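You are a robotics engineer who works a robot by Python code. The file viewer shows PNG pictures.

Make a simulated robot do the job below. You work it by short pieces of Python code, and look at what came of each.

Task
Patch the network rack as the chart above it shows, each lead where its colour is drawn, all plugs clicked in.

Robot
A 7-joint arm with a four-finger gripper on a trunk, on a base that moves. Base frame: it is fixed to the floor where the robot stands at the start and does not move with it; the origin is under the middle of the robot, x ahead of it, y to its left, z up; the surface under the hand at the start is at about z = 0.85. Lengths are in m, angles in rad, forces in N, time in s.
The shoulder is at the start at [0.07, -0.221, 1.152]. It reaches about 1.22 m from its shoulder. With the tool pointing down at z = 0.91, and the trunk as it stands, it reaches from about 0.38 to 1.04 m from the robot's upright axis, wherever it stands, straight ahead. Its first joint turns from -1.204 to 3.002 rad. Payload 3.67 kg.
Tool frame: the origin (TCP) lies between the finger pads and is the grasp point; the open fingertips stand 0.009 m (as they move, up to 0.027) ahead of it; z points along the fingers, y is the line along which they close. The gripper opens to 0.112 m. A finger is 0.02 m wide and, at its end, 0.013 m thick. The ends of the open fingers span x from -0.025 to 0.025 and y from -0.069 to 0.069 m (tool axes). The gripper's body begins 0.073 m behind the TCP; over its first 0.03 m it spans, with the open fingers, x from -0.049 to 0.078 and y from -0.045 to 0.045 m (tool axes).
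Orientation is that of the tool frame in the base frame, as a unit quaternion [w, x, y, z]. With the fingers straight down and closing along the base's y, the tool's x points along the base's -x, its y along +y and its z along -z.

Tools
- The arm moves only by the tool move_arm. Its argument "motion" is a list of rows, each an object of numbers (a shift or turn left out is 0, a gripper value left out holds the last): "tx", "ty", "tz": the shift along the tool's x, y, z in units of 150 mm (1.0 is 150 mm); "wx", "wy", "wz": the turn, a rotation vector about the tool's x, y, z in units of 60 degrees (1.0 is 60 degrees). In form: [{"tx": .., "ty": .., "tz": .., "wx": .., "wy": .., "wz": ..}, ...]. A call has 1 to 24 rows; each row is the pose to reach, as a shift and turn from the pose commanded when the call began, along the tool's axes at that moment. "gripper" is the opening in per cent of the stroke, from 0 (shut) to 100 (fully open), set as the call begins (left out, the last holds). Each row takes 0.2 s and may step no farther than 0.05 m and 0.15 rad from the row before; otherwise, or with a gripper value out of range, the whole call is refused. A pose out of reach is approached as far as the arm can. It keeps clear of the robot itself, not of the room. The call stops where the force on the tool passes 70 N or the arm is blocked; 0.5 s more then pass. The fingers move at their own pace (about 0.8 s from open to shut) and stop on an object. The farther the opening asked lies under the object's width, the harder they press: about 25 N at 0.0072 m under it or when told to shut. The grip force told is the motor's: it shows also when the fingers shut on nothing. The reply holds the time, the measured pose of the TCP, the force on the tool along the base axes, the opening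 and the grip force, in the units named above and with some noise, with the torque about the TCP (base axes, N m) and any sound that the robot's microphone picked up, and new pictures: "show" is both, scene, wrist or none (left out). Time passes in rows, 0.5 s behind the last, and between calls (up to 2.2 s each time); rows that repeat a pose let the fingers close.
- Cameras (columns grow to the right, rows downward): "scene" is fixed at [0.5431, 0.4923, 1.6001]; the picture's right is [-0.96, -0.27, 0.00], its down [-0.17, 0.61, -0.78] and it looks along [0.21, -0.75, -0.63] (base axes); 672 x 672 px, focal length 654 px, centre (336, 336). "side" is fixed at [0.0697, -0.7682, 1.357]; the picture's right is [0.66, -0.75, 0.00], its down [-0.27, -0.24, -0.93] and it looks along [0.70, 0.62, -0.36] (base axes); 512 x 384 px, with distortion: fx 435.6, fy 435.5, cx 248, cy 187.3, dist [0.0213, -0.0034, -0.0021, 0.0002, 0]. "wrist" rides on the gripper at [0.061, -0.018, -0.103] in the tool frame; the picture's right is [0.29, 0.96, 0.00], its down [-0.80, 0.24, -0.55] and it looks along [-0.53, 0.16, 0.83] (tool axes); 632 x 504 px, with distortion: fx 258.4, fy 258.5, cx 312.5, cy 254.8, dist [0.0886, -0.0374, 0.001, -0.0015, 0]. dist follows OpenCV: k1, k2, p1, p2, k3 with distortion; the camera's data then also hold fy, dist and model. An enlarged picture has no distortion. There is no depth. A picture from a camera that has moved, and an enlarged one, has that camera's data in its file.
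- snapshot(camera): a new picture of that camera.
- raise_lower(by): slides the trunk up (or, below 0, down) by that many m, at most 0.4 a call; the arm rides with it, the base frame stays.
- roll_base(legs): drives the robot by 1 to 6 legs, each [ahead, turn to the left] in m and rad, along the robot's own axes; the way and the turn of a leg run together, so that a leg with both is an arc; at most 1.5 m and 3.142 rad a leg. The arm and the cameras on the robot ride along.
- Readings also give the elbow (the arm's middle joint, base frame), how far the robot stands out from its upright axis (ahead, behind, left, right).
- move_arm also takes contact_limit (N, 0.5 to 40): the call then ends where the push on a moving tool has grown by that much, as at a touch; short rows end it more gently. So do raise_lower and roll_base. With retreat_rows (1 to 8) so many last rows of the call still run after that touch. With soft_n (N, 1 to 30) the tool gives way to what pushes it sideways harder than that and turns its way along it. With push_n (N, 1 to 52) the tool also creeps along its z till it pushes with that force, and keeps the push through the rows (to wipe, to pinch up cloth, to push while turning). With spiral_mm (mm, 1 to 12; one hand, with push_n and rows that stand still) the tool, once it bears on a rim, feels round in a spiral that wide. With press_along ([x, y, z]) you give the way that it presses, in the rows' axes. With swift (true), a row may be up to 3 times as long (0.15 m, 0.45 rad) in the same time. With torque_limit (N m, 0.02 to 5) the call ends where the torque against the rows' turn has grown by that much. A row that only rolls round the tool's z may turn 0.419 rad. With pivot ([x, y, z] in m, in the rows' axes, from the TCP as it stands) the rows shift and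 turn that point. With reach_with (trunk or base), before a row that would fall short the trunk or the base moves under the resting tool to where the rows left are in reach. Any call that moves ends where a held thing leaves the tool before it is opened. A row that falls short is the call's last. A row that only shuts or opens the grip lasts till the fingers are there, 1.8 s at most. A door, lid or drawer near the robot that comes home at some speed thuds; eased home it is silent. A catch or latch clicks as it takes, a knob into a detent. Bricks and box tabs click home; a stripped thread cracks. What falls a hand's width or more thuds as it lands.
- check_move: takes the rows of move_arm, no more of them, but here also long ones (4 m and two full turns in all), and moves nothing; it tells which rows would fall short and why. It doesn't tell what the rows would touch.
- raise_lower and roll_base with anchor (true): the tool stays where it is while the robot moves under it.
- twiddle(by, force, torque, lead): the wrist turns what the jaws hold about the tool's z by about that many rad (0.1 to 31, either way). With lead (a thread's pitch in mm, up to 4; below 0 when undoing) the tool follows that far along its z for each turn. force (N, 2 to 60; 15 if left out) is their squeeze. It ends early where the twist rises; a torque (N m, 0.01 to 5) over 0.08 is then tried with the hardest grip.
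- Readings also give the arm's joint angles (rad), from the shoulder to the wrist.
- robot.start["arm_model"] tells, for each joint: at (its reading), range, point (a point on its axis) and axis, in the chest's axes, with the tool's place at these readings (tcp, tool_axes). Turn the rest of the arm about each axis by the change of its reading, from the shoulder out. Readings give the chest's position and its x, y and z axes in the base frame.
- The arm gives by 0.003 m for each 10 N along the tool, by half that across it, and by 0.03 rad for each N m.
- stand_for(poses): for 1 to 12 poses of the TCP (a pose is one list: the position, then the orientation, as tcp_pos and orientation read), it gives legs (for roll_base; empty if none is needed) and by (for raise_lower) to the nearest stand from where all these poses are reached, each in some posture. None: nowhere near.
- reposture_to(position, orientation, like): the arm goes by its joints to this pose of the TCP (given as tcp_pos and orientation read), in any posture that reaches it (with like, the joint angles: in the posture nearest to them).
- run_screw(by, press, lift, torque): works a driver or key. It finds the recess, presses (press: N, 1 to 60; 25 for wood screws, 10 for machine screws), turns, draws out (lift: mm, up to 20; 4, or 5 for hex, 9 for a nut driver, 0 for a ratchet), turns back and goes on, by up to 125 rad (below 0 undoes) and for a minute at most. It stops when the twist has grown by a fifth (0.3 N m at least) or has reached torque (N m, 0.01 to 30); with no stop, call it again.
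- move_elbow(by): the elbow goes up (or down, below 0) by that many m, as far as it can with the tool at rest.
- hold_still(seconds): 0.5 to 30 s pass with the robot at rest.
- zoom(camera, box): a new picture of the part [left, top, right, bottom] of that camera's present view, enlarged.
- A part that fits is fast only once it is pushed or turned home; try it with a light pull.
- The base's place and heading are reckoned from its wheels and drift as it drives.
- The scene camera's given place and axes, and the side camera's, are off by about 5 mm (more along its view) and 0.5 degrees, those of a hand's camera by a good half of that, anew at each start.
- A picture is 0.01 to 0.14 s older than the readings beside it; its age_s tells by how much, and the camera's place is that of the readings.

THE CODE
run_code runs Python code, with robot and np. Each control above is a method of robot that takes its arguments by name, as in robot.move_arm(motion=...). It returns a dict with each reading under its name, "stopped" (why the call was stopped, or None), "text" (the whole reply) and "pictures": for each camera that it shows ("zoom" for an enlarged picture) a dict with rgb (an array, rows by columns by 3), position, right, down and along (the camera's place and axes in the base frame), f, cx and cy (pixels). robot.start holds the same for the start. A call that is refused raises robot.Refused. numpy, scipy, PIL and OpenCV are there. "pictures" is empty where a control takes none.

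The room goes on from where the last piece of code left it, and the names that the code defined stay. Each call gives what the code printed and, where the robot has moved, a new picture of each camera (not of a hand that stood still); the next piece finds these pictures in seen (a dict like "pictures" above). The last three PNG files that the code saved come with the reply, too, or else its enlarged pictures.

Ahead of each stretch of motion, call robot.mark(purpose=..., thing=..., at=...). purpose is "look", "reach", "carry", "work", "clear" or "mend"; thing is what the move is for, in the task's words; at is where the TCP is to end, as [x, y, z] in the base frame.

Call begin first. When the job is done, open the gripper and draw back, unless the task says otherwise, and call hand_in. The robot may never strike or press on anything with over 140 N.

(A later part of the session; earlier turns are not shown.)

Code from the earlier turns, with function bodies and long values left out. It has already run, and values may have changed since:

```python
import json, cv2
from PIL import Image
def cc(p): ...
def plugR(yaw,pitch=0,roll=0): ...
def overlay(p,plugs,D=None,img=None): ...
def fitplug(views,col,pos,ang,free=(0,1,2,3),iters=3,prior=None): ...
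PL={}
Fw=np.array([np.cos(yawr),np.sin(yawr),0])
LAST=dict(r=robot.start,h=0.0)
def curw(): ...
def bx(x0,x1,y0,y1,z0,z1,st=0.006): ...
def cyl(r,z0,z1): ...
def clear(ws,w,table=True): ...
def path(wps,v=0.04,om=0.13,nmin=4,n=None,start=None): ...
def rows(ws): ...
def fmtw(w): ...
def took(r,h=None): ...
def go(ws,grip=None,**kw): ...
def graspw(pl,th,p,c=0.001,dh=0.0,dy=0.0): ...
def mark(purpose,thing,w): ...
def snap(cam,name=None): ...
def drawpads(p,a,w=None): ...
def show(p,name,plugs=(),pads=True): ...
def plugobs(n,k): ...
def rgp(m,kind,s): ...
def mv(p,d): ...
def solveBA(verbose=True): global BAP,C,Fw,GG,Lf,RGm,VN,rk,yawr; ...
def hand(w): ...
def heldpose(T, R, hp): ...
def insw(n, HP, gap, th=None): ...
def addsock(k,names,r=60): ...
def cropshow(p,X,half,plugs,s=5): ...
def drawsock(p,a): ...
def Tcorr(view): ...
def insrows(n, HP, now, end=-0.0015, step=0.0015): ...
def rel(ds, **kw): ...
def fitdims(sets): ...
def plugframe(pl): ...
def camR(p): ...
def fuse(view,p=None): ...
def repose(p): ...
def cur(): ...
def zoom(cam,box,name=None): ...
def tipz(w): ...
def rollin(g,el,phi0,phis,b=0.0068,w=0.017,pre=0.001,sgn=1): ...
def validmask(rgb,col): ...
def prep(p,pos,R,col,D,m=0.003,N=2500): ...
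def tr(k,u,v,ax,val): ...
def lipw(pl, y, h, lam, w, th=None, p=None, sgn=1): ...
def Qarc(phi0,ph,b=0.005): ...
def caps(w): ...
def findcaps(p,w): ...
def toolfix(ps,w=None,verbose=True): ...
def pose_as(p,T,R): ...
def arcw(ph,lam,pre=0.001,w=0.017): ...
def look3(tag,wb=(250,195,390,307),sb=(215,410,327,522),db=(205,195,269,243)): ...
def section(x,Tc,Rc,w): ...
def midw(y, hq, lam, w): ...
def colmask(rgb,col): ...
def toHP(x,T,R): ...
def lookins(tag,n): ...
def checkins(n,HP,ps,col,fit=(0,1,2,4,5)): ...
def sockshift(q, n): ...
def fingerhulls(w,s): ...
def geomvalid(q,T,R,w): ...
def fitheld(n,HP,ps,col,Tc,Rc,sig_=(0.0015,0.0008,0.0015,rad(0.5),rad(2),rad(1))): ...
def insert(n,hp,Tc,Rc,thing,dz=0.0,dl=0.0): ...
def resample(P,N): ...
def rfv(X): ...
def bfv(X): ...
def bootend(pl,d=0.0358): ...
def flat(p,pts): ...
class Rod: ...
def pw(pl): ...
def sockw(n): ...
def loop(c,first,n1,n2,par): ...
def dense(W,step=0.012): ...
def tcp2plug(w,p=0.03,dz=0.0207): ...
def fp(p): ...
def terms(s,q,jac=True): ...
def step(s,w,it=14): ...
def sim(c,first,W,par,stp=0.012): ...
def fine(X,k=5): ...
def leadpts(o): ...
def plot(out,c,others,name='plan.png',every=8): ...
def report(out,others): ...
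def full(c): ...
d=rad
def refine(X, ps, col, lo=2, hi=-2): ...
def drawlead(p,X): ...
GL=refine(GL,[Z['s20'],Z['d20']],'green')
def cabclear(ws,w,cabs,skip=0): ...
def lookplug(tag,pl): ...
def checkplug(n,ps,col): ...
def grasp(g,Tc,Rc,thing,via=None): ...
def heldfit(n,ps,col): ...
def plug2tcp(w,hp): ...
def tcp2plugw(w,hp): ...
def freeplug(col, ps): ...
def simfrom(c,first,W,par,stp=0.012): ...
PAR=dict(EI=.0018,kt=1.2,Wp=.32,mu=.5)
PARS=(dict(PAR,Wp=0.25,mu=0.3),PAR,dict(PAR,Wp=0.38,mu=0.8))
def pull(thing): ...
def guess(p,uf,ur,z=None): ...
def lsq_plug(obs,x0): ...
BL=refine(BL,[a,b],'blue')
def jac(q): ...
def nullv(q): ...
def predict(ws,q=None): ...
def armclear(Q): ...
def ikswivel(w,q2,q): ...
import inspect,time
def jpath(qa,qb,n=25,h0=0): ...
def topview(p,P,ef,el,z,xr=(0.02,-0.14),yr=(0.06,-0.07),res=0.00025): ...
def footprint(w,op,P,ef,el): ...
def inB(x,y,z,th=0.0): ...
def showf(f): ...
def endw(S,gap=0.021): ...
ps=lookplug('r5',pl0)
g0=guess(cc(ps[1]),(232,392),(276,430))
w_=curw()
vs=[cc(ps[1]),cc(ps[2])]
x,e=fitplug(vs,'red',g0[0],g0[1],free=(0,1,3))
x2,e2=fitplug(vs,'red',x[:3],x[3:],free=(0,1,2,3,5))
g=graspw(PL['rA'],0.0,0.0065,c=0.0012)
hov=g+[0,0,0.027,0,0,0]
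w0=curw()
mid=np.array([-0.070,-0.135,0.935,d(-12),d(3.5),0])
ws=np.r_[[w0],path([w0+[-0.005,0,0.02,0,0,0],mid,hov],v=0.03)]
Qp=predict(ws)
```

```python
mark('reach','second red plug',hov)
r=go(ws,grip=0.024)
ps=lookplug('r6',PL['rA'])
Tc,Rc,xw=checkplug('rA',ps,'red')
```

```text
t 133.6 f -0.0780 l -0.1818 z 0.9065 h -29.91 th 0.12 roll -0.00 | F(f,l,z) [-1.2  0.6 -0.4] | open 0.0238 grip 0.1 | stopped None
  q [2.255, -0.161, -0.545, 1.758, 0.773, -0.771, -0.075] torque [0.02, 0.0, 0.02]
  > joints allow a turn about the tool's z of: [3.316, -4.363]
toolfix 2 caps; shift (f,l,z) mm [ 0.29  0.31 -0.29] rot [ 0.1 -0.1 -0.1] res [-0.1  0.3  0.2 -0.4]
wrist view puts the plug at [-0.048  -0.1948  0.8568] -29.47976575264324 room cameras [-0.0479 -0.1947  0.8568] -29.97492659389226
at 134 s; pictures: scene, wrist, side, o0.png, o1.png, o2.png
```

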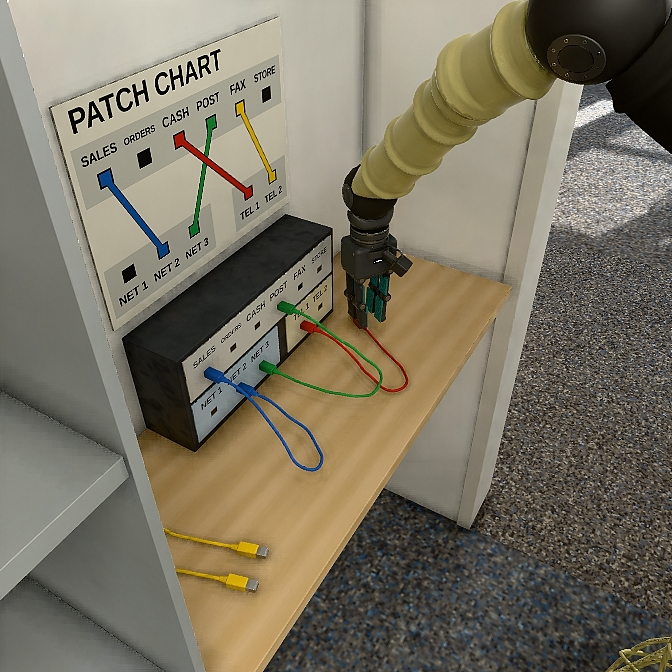

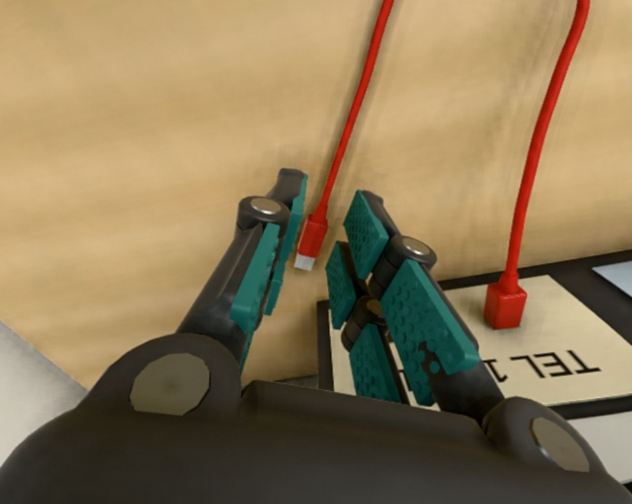

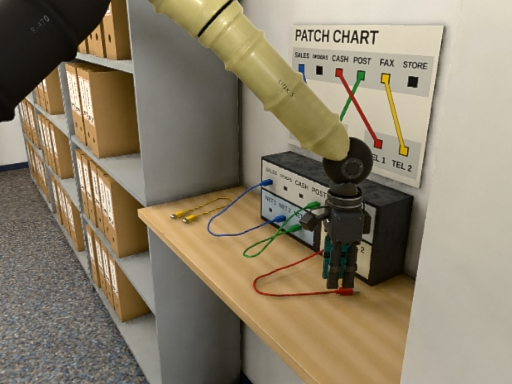

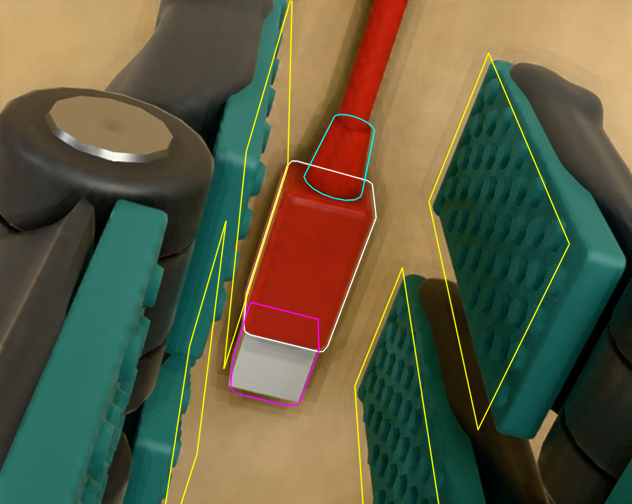

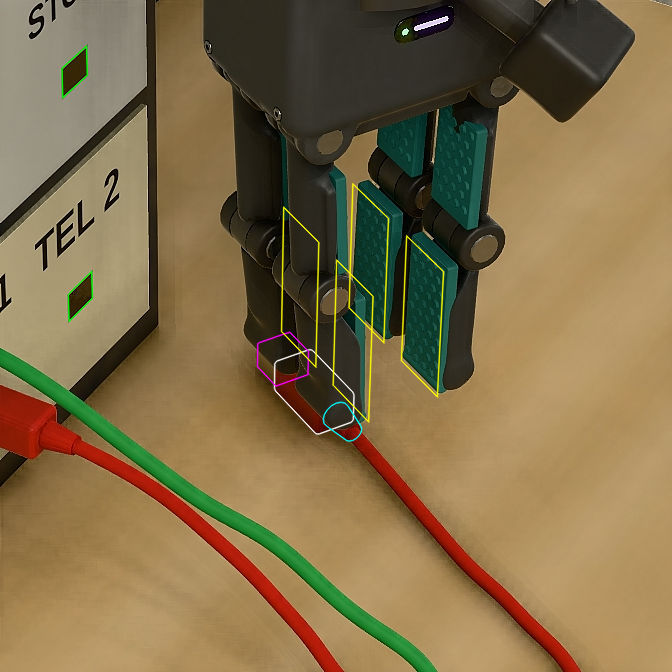

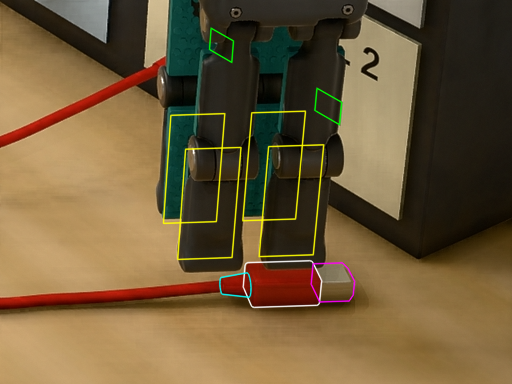

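```python
r=grasp(g,Tc,Rc,'second red plug')
ps=lookplug('r7',PL['rA'])
HP=heldfit('rA',ps,'red')
wins=insw('CASH',HP,0.021); print(fmtw(wins))
w0=curw()
Wc=[[-0.052,-0.188,0.89,d(-26)],[-0.055,-0.135,0.975,d(-12)],[-0.055,-0.05,1.008,d(-2)],[-0.050,0.005,1.003,d(2)],[-0.036,0.028,0.981,d(0.3)]]
tw=[plug2tcp(np.array(w_),HP) for w_ in Wc]+[wins]
ws=path(tw,v=0.028,om=0.12)
print(len(ws)); print(np.round(ws,3))
print(clear(ws,0.014)); print(cabclear(ws,0.014,dict(g=GL,b=BL))); Qp=predict(ws); print(armclear(Qp)); print(np.round(Qp[-1],2))
print(np.round(GL,3))
```

```text
t 134.9 f -0.0738 l -0.1774 z 0.8780 h -29.90 th 0.09 roll -0.04 | F(f,l,z) [0.4 0.1 0.3] | open 0.0238 grip 0.1 | stopped None
  q [2.215, -0.155, -0.532, 1.745, 0.798, -0.744, -0.084] torque [-0.03, -0.04, 0.0]
  > joints allow a turn about the tool's z of: [3.316, -4.363]
t 135.9 f -0.0742 l -0.1772 z 0.8783 h -29.86 th 0.14 roll -0.03 | F(f,l,z) [-0.1 -0.  -0.7] | open 0.0144 grip 24.6 | stopped None
  q [2.215, -0.154, -0.532, 1.745, 0.798, -0.742, -0.086] torque [-0.01, -0.03, 0.0]
  > mean force: [-0.02, -0.15, -0.07]
  > joints allow a turn about the tool's z of: [3.316, -4.363]
toolfix 2 caps; shift (f,l,z) mm [-0.55 -0.31 -0.14] rot [ 0.3 -0.5  0.1] res [-0.7  0.6  0.5 -0.6]
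HP [-0.0325 -0.0002  0.0214] [0.     0.1476 0.0039]
f -0.0536 l 0.0302 z 0.9968 h 0.00 th 0.15 roll -0.00
15
[[-0.076 -0.177  0.883 -0.513  0.003 -0.   ]
 [-0.079 -0.176  0.896 -0.487  0.003 -0.   ]
 [-0.082 -0.172  0.918 -0.439  0.003 -0.   ]
 [-0.084 -0.164  0.943 -0.374  0.003 -0.   ]
 [-0.086 -0.151  0.968 -0.307  0.003 -0.   ]
 [-0.087 -0.135  0.989 -0.237  0.003 -0.   ]
 [-0.087 -0.114  1.006 -0.168  0.003 -0.   ]
 [-0.087 -0.09   1.019 -0.112  0.003 -0.   ]
 [-0.088 -0.065  1.028 -0.062  0.003 -0.   ]
 [-0.087 -0.038  1.029 -0.016  0.003 -0.   ]
 [-0.085 -0.011  1.027  0.025  0.003 -0.   ]
 [-0.08   0.014  1.019  0.028  0.003 -0.   ]
 [-0.07   0.027  1.003  0.007  0.003 -0.   ]
 [-0.058  0.03   0.998  0.001  0.003 -0.   ]
 [-0.054  0.03   0.997  0.     0.003 -0.   ]]
{'rack': (0.0259, 'box', 0), 'back': (0.0871, 'wrist', 14), 'left': (0.3578, 'wrist', 14), 'right': (0.2129, 'wrist', 0), 'table': (0.0052, 'fingers', 0)}
{'g': (0.028, 'fingers', 10), 'b': (0.083, 'fingers', 14)}
{'left': (0.297, 14), 'right': (0.223, 0)}
[ 2.35 -0.36 -0.39  1.6   0.66 -0.95 -0.19]
[[-0.026 -0.03   0.975]
 [-0.051 -0.031  0.972]
 [-0.074 -0.032  0.964]
 [-0.097 -0.033  0.955]
 [-0.11  -0.032  0.947]
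 [-0.121 -0.036  0.939]
 [-0.133 -0.041  0.931]
 [-0.152 -0.045  0.92 ]
 [-0.172 -0.042  0.908]
 [-0.187 -0.028  0.898]
 [-0.186 -0.009  0.893]
 [-0.174  0.006  0.891]
 [-0.157  0.015  0.891]
 [-0.143  0.02   0.89 ]
 [-0.129  0.023  0.89 ]
 [-0.114  0.027  0.889]
 [-0.086  0.028  0.891]
 [-0.058  0.03   0.893]
 [-0.03   0.03   0.895]]
at 136 s; pictures: scene, wrist, side, o0.png
```

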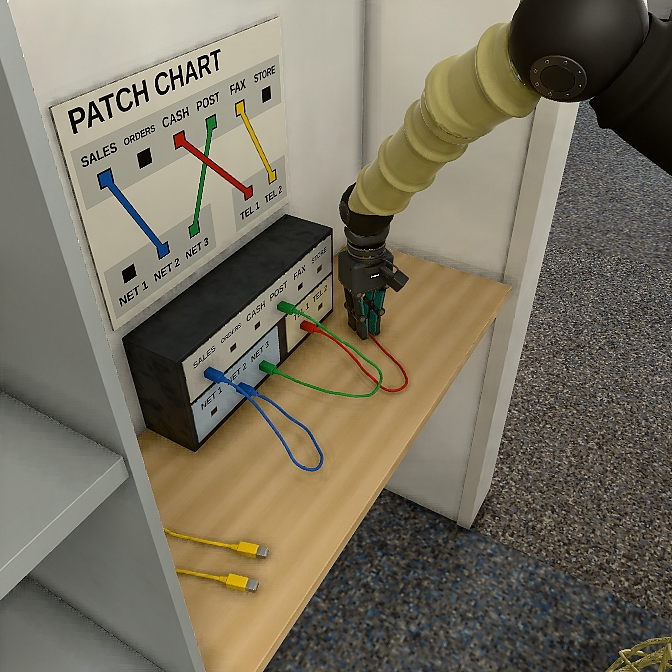

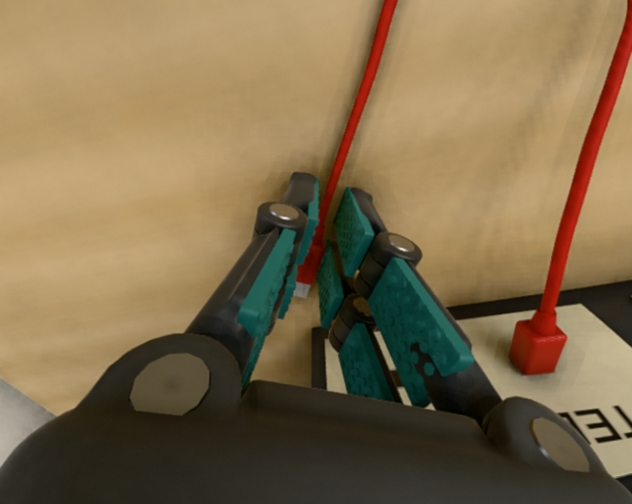

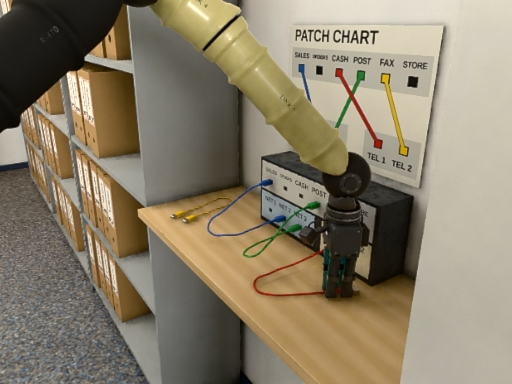

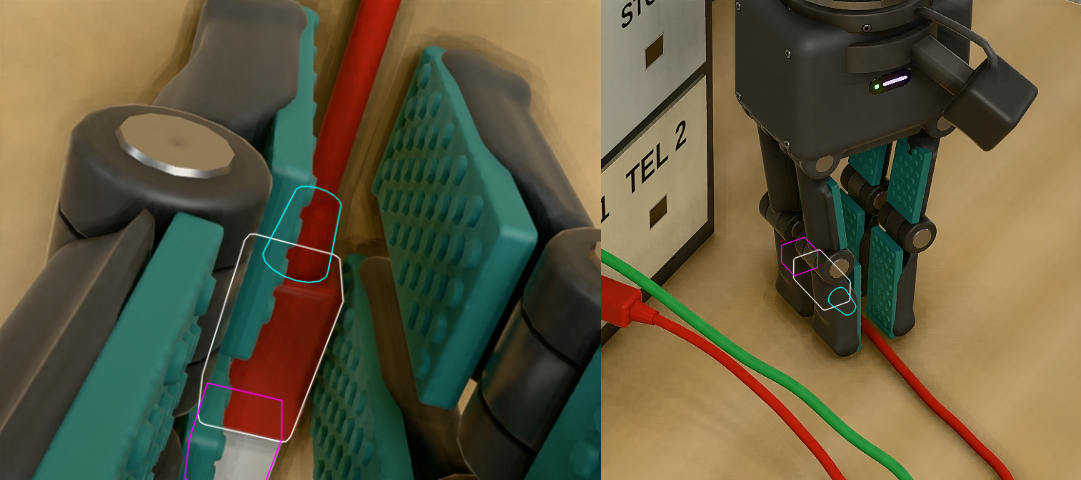

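```python
ws=path(tw,v=0.024,om=0.12)
mark('carry','second red plug to CASH',wins)
r=go(ws,contact_limit=None) if False else go(ws)
ps=lookins('r8','CASH')
Tc,Rc=toolfix(ps[1:])
hp,Tc2,Rc2=fitheld('CASH',HP,ps,'red',Tc,Rc)
```

```text
t 139.8 f -0.0531 l 0.0301 z 0.9979 h 0.01 th -0.12 roll 0.00 | F(f,l,z) [-0.7  0.6 -0.2] | open 0.0141 grip 24.7 | stopped None
  q [2.396, -0.22, -0.223, 1.593, 0.412, -0.876, -0.024] torque [-0.02, -0.03, 0.0]
  > joints allow a turn about the tool's z of: [0.349, -4.014]
toolfix 3 caps; shift (f,l,z) mm [-0.49 -0.68  0.68] rot [ 0.2 -0.1  0.2] res [-0.3  0.1  0.  -0.2 -0.2  0.3]
wrist socket shift mm [0.34 0.02] score 46.5; scene socket shift mm [0.04 0.  ] score 56.6; side socket shift mm [-0.02  0.16] score 40.6; 
HP [-0.0325 -0.0002  0.0217] [ 0.0515 -0.093  -0.0814] | nose tip from socket mm [-8.2 -1.1  1.3] angles [ 0.1  0.  -0.1]
at 140 s; pictures: scene, wrist, side, o0.png
```

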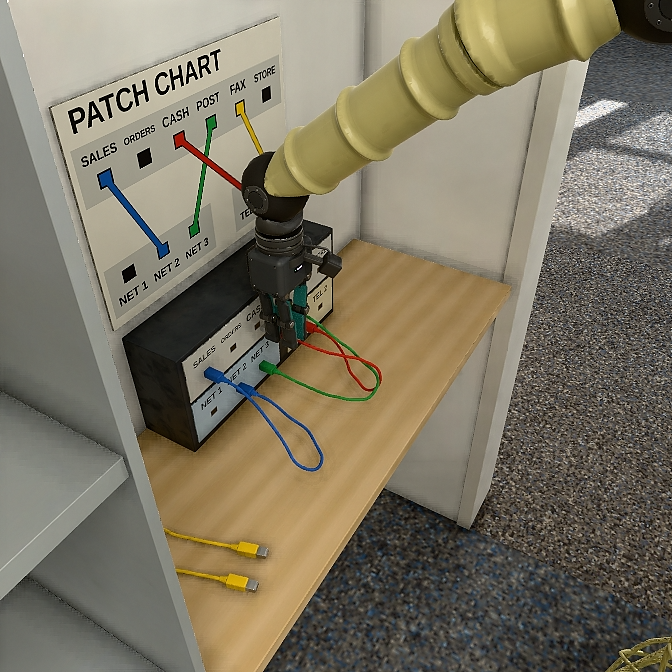

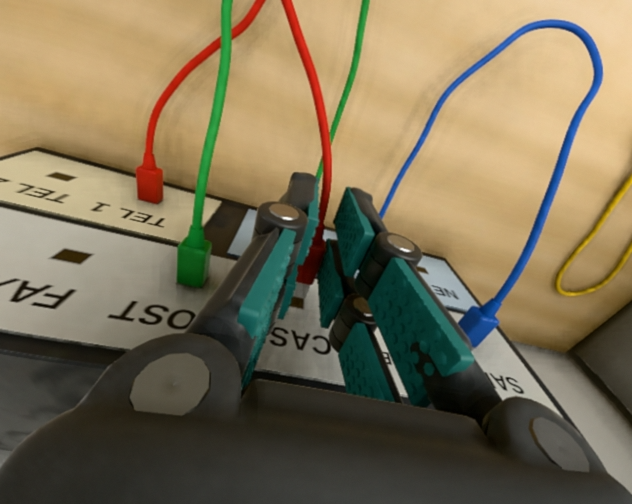

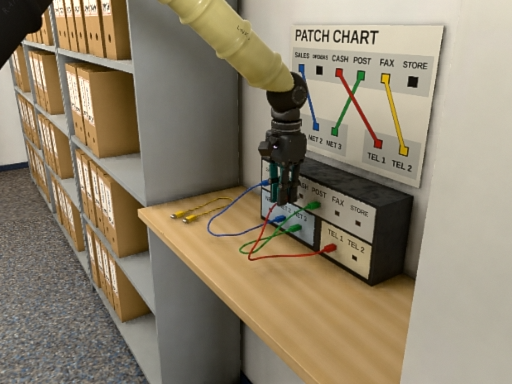

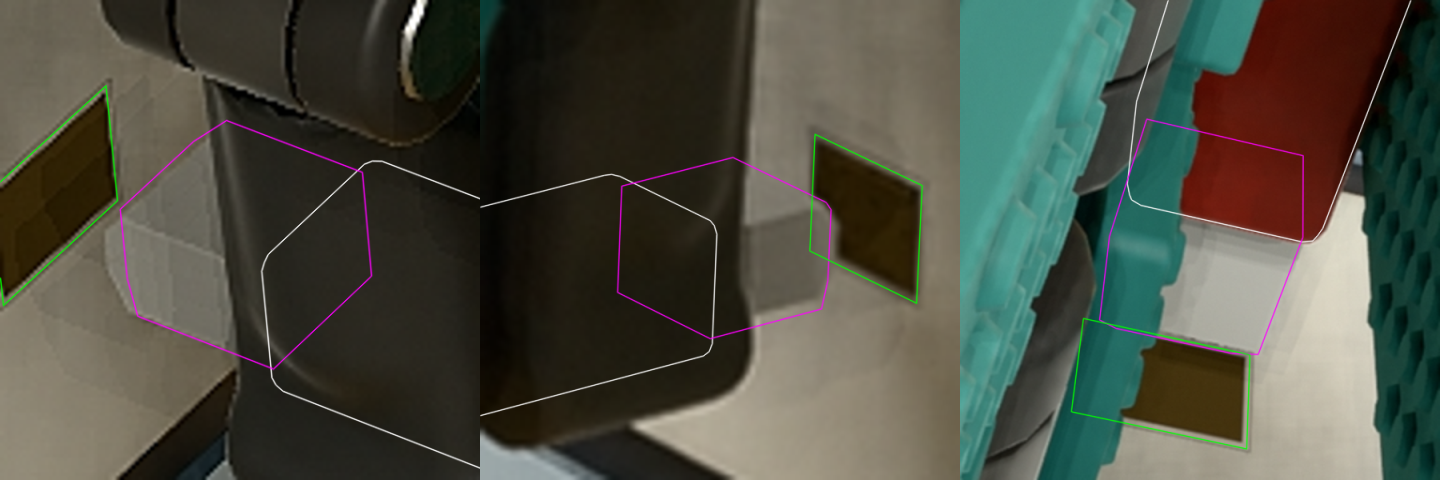

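```python
ok=insert('CASH',hp,Tc2,Rc2,'second red plug',dz=0.0003)
print(ok)
if ok:
    F=np.array(LAST['r']['ft_force'])@Fw
    dd=(-F+3.0)*0.00036+0.0015
    mark('work','light pull on red plug',curw()+[-dd,0,0,0,0,0])
    r=rel([[-dd*k,0,0] for k in (0.35,0.7,0.9,1.0,1.0)])
ps=lookins('r9','CASH')
```

```text
t 141.6 f -0.0427 l 0.0307 z 0.9962 h -0.10 th -0.08 roll -0.06 | F(f,l,z) [-0.5 -2.1  1. ] | open 0.0141 grip 25.0 | stopped stopped in row 6: the force on the tool changed by as much as was asked; the commanded pose now lies on the row's line, as far along as the tool got
  q [2.381, -0.218, -0.229, 1.566, 0.408, -0.887, -0.017] torque [-0.03, -0.04, -0.08]
  > joints allow a turn about the tool's z of: [0.349, -4.014]
  > stopped in row 6: the force on the tool changed by as much as was asked; the commanded pose now lies on the row's line, as far along as the tool got
did not enter freely
False
at 142 s; pictures: scene, wrist, side, 301_zoom.png, 302_zoom.png, 303_zoom.png
```

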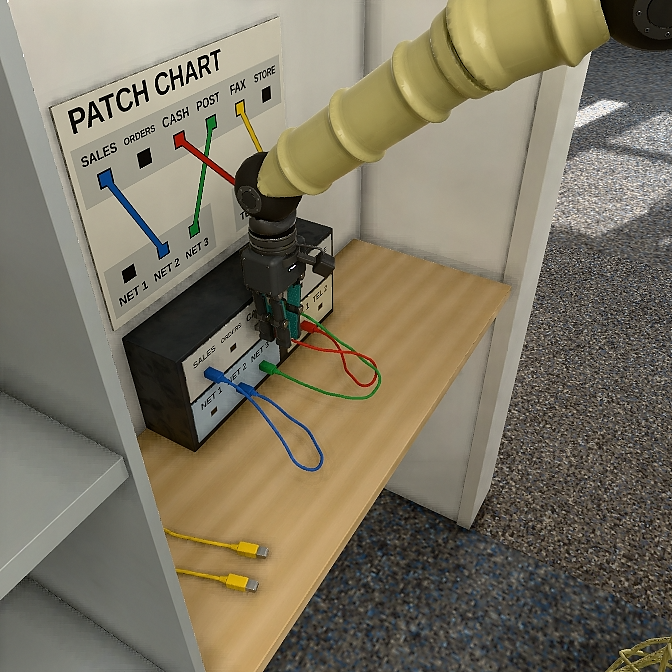

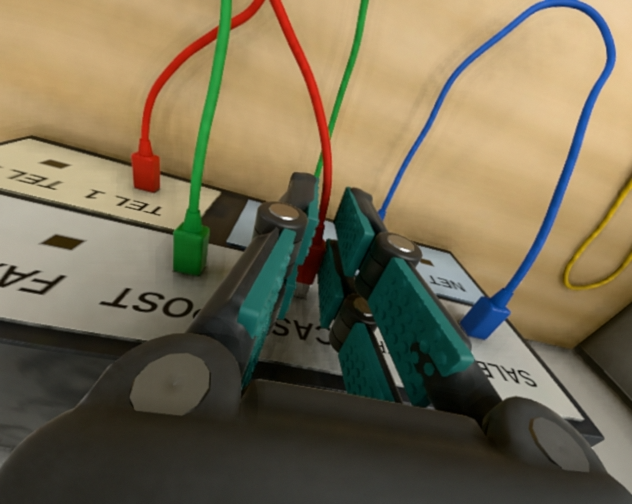

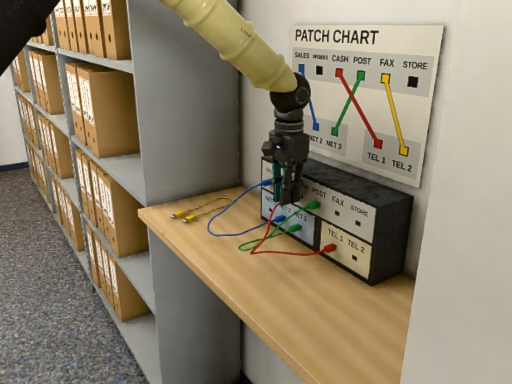

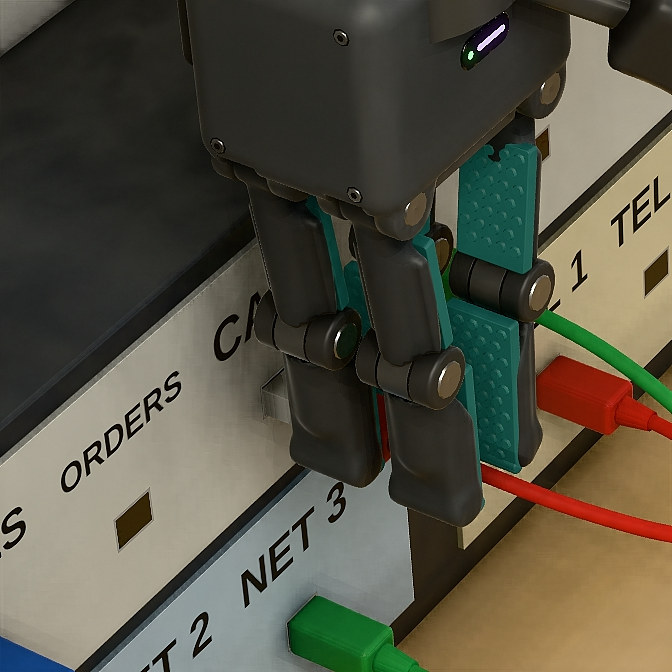

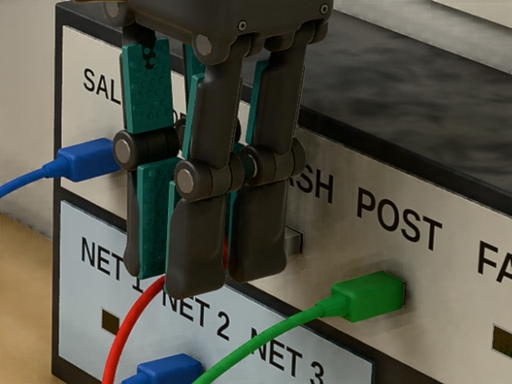

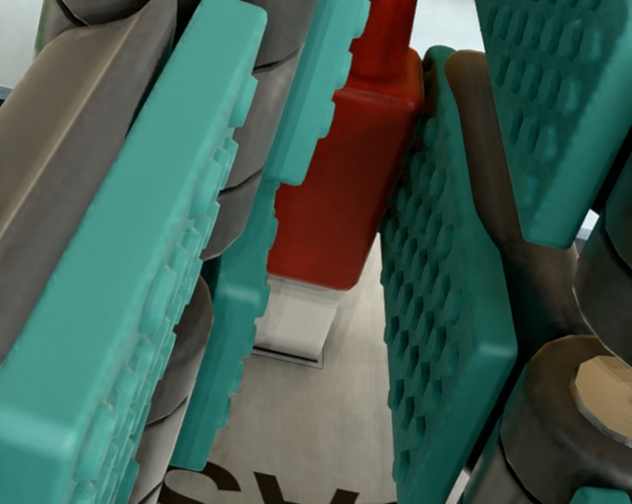

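```python
mark('work','second red plug into CASH',insw('CASH',hp,0.0))
r=rel([[x,-0.0005,0.0001] for x in (0.001,0.003,0.005,0.007,0.009,0.0108,0.0124,0.0138,0.015)],contact_limit=22)
print('snap' in r['text'])
```

```text
t 143.6 f -0.0321 l 0.0313 z 0.9972 h -0.17 th -0.64 roll 0.10 | F(f,l,z) [-9.5 -2.   1. ] | open 0.0141 grip 24.7 | stopped None
  q [2.36, -0.208, -0.234, 1.525, 0.401, -0.916, -0.01] torque [0.04, 0.18, -0.03]
  > joints allow a turn about the tool's z of: [0.524, -3.84]
  > heard: snap
True
at 144 s; pictures: scene, wrist, side
```

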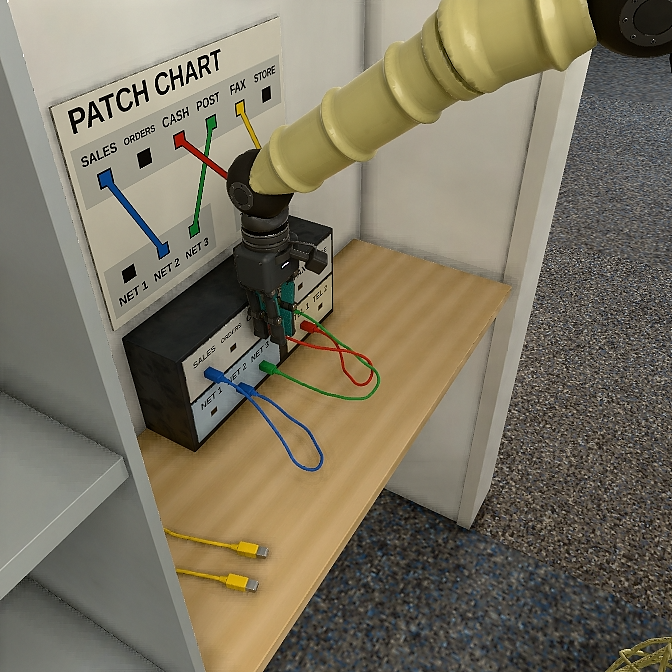

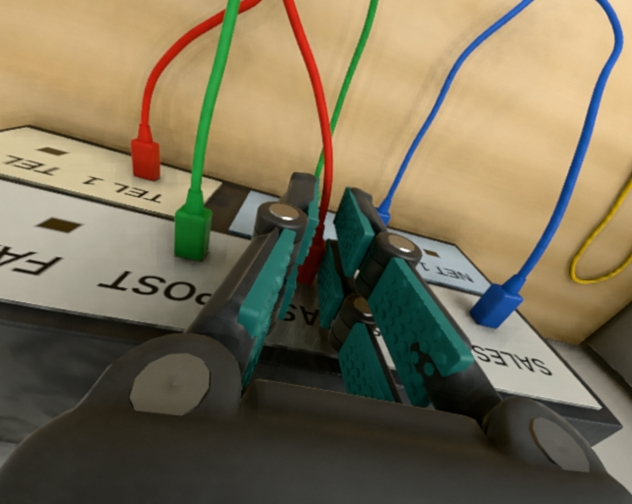

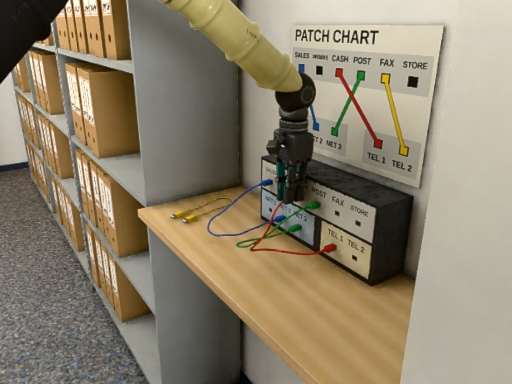

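```python
F=np.array(LAST['r']['ft_force'])@Fw
dd=(-F+5.0)*0.00042
mark('work','light pull on red plug',curw()+[-dd,0,0,0,0,0])
r=rel([[-dd*k,0,0] for k in (0.35,0.7,0.9,1.0)])
ps=lookplug('y0',PL['yA'])
```

```text
t 144.5 f -0.0323 l 0.0308 z 0.9963 h -0.18 th -0.06 roll 0.16 | F(f,l,z) [ 4.3 -1.2 -0.6] | open 0.0141 grip 25.0 | stopped None
  q [2.365, -0.209, -0.232, 1.536, 0.403, -0.899, -0.012] torque [-0.08, -0.08, -0.03]
  > joints allow a turn about the tool's z of: [0.524, -3.84]
at 145 s; pictures: scene, wrist, side, 308_zoom.png, 309_zoom.png, 310_zoom.png
```

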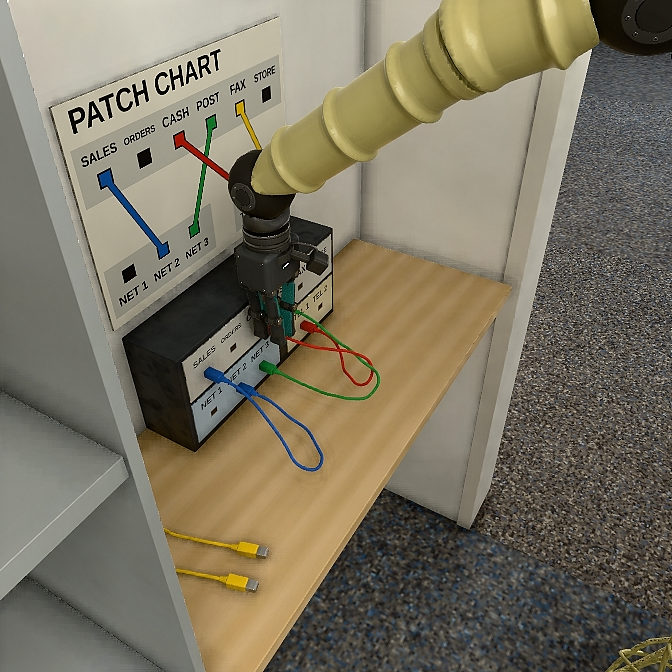

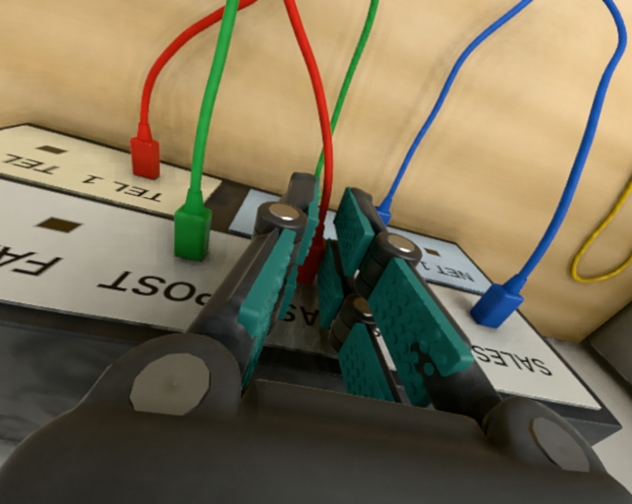

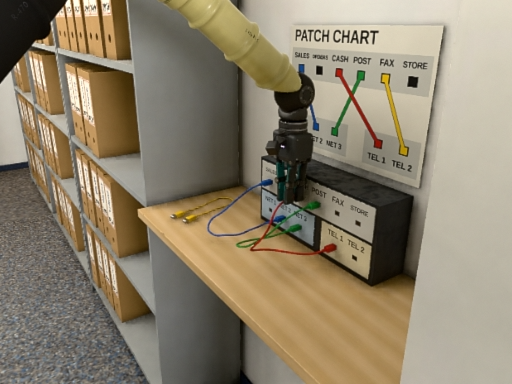

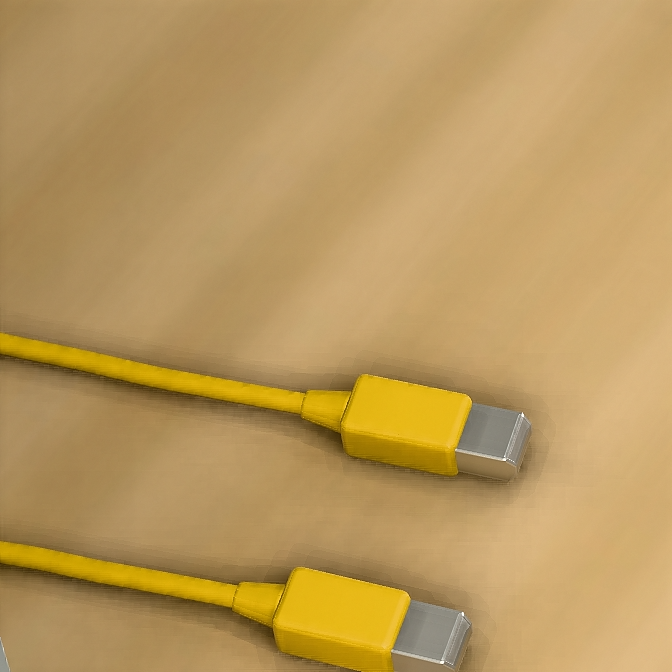

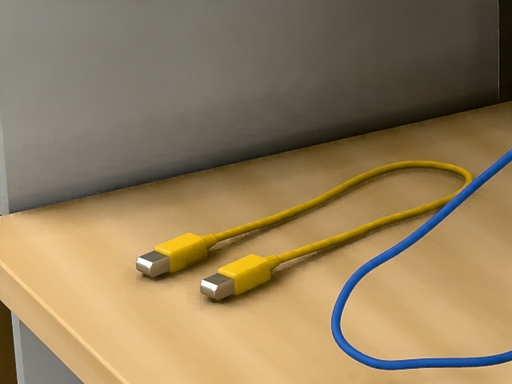

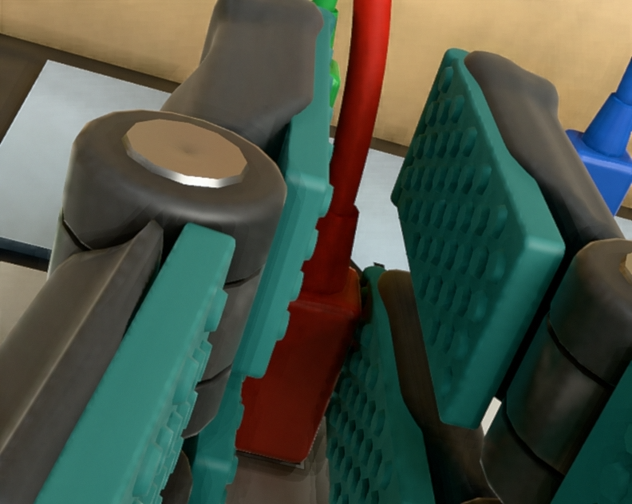

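```python
vs=[cc(ps[1]),cc(ps[2])]
for n in ('yA','yB'):
    x,e=fitplug(vs,'yellow',PL[n][:3],PL[n][3:],free=(0,1,3)); print(n,pw(x),e,pw(PL[n]))
    if n=='yA': xyA=x
zs_=zoom('scene',[230,270,420,460],'z1.png'); zd_=zoom('side',[200,170,360,290],'z2.png')
o=loop('r','B','TEL1','CASH',PAR); print(type(o))
Xr=o.nodes() if hasattr(o,'nodes') else o
print(np.round(Xr,3) if not isinstance(Xr,tuple) else [np.shape(a) for a in Xr])
print(zs_.keys())
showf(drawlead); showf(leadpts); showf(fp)
```

```text
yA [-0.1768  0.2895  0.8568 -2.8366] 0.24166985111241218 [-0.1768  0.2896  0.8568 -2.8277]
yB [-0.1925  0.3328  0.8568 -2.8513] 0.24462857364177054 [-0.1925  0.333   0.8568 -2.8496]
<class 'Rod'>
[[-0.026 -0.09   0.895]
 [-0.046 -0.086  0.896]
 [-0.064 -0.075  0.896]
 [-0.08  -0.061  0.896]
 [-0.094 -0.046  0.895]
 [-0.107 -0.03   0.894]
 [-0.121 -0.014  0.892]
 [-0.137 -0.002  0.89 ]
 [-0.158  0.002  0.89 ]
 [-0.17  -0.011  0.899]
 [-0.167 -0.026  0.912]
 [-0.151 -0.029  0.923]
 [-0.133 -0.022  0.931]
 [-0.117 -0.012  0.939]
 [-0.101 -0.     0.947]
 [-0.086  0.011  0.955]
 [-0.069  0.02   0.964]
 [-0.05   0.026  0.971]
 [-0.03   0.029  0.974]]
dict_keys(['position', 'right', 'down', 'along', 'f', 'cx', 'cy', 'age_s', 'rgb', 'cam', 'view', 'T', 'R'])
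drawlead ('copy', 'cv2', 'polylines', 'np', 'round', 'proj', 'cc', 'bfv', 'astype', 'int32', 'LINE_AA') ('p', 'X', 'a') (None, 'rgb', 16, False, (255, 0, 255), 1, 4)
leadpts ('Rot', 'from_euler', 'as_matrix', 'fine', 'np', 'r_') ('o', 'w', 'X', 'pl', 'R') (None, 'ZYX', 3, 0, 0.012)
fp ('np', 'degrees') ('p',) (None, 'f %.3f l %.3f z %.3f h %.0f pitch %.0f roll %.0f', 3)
at 145 s; pictures: 312_zoom.png, 313_zoom.png
```

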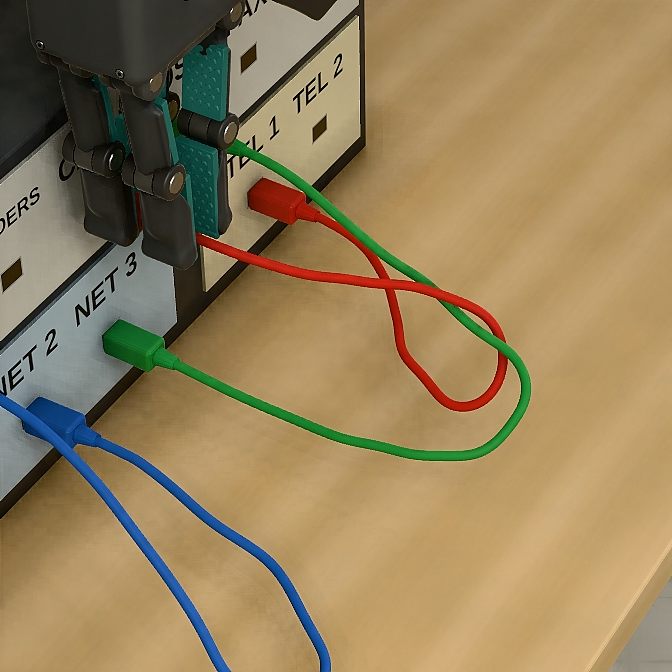

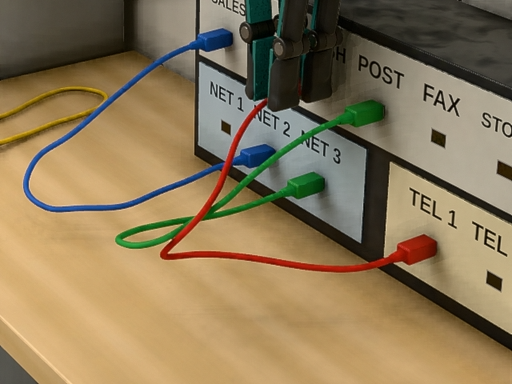

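```python
RLp=refine(Xr.copy(),[zs_,zd_],'red'); GL2=refine(GL.copy(),[zs_,zd_],'green')
print(np.round(RLp,3)); print(np.round(GL2,3))
a=dict(zs_); a['rgb']=drawlead(zs_,RLp); a=drawlead(a,GL2)
b=dict(zd_); b['rgb']=drawlead(zd_,RLp); b=drawlead(b,GL2)
Image.fromarray(np.hstack([a,cv2.resize(b,(896,672))])).save('o0.png')
wy=pw(PL['yA']).copy(); wy[3]+=2*np.pi; print(wy)
t0=time.time()
for par in PARS:
    W=[wy,wy+[0.01,0,0.1,0],wy+[0.02,0,0.25,0],wy+[0.03,0,0.45,0]]
    r_,out=simfrom('y','A',np.array(W),par)
    w_,X_,p_=out[-1]
    ef=np.array([np.cos(w_[3]),np.sin(w_[3]),0]); el=np.array([-ef[1],ef[0],0])
    dv=p_[:3]-w_[:3]
    print(par['Wp'],'hang offset fwd %.3f left %.3f z %.3f'%(dv@ef,dv@el,dv[2]),fp(p_))
    if par is PARS[1]:
        for o_ in out[::2]: print(np.round(o_[0],3),fp(o_[2]))
print(time.time()-t0)
```

```text
[[-0.026 -0.09   0.895]
 [-0.048 -0.089  0.895]
 [-0.067 -0.081  0.894]
 [-0.084 -0.07   0.893]
 [-0.097 -0.056  0.894]
 [-0.11  -0.042  0.895]
 [-0.122 -0.027  0.895]
 [-0.139 -0.013  0.895]
 [-0.161 -0.007  0.897]
 [-0.174 -0.018  0.908]
 [-0.169 -0.03   0.923]
 [-0.15  -0.03   0.935]
 [-0.13  -0.02   0.945]
 [-0.116 -0.009  0.95 ]
 [-0.103  0.004  0.955]
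 [-0.09   0.015  0.961]
 [-0.071  0.023  0.967]
 [-0.051  0.027  0.972]
 [-0.03   0.029  0.974]]
[[-0.026 -0.03   0.975]
 [-0.05  -0.029  0.973]
 [-0.074 -0.029  0.966]
 [-0.096 -0.028  0.957]
 [-0.105 -0.024  0.952]
 [-0.114 -0.025  0.947]
 [-0.122 -0.028  0.943]
 [-0.147 -0.03   0.933]
 [-0.172 -0.024  0.923]
 [-0.193 -0.007  0.915]
 [-0.187  0.008  0.904]
 [-0.171  0.019  0.896]
 [-0.149  0.024  0.89 ]
 [-0.139  0.028  0.891]
 [-0.13   0.029  0.892]
 [-0.12   0.031  0.892]
 [-0.09   0.031  0.893]
 [-0.06   0.032  0.894]
 [-0.03   0.03   0.895]]
[-0.1768  0.2896  0.8568  3.4555]
0.25 hang offset fwd -0.092 left -0.034 z -0.329 f -0.070 l 0.350 z 0.978 h 135 pitch 77 roll 78
0.32 hang offset fwd -0.092 left -0.026 z -0.339 f -0.067 l 0.342 z 0.968 h 130 pitch 80 roll 81
[-0.177  0.29   0.857  3.455] f -0.193 l 0.339 z 0.857 h -162 pitch -1 roll 0
[-0.174  0.29   0.88   3.455] f -0.193 l 0.339 z 0.857 h -162 pitch -0 roll 0
[-0.172  0.29   0.904  3.455] f -0.193 l 0.339 z 0.857 h -162 pitch -0 roll 1
[-0.169  0.29   0.928  3.455] f -0.193 l 0.340 z 0.857 h -162 pitch 0 roll 5
[-0.167  0.29   0.951  3.455] f -0.195 l 0.343 z 0.859 h -167 pitch 0 roll 24
[-0.165  0.29   0.975  3.455] f -0.196 l 0.345 z 0.859 h -172 pitch 1 roll 40
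[-0.164  0.29   0.999  3.455] f -0.197 l 0.347 z 0.859 h -176 pitch 4 roll 53
[-0.162  0.29   1.022  3.455] f -0.198 l 0.348 z 0.860 h -177 pitch 9 roll 57
[-0.16   0.29   1.046  3.455] f -0.198 l 0.348 z 0.860 h -179 pitch 13 roll 63
[-0.159  0.29   1.07   3.455] f -0.199 l 0.349 z 0.861 h 180 pitch 20 roll 69
[-0.158  0.29   1.093  3.455] f -0.200 l 0.349 z 0.862 h 178 pitch 27 roll 76
[-0.156  0.29   1.117  3.455] f -0.200 l 0.350 z 0.862 h 176 pitch 33 roll 83
[-0.155  0.29   1.141  3.455] f -0.177 l 0.352 z 0.863 h 173 pitch 43 roll 86
[-0.154  0.29   1.165  3.455] f -0.149 l 0.353 z 0.864 h 168 pitch 55 roll 88
[-0.152  0.29   1.188  3.455] f -0.108 l 0.352 z 0.864 h 155 pitch 69 roll 90
[-0.151  0.29   1.212  3.455] f -0.072 l 0.343 z 0.873 h 131 pitch 80 roll 82
[-0.15   0.29   1.236  3.455] f -0.070 l 0.342 z 0.897 h 130 pitch 80 roll 81
[-0.149  0.29   1.259  3.455] f -0.069 l 0.342 z 0.921 h 130 pitch 80 roll 81
[-0.148  0.29   1.283  3.455] f -0.068 l 0.342 z 0.944 h 130 pitch 80 roll 81
[-0.147  0.29   1.307  3.455] f -0.067 l 0.342 z 0.968 h 130 pitch 80 roll 81
0.38 hang offset fwd -0.092 left -0.020 z -0.345 f -0.066 l 0.337 z 0.962 h 127 pitch 82 roll 83
4.892061471939087
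at 145 s; pictures: o0.png
```

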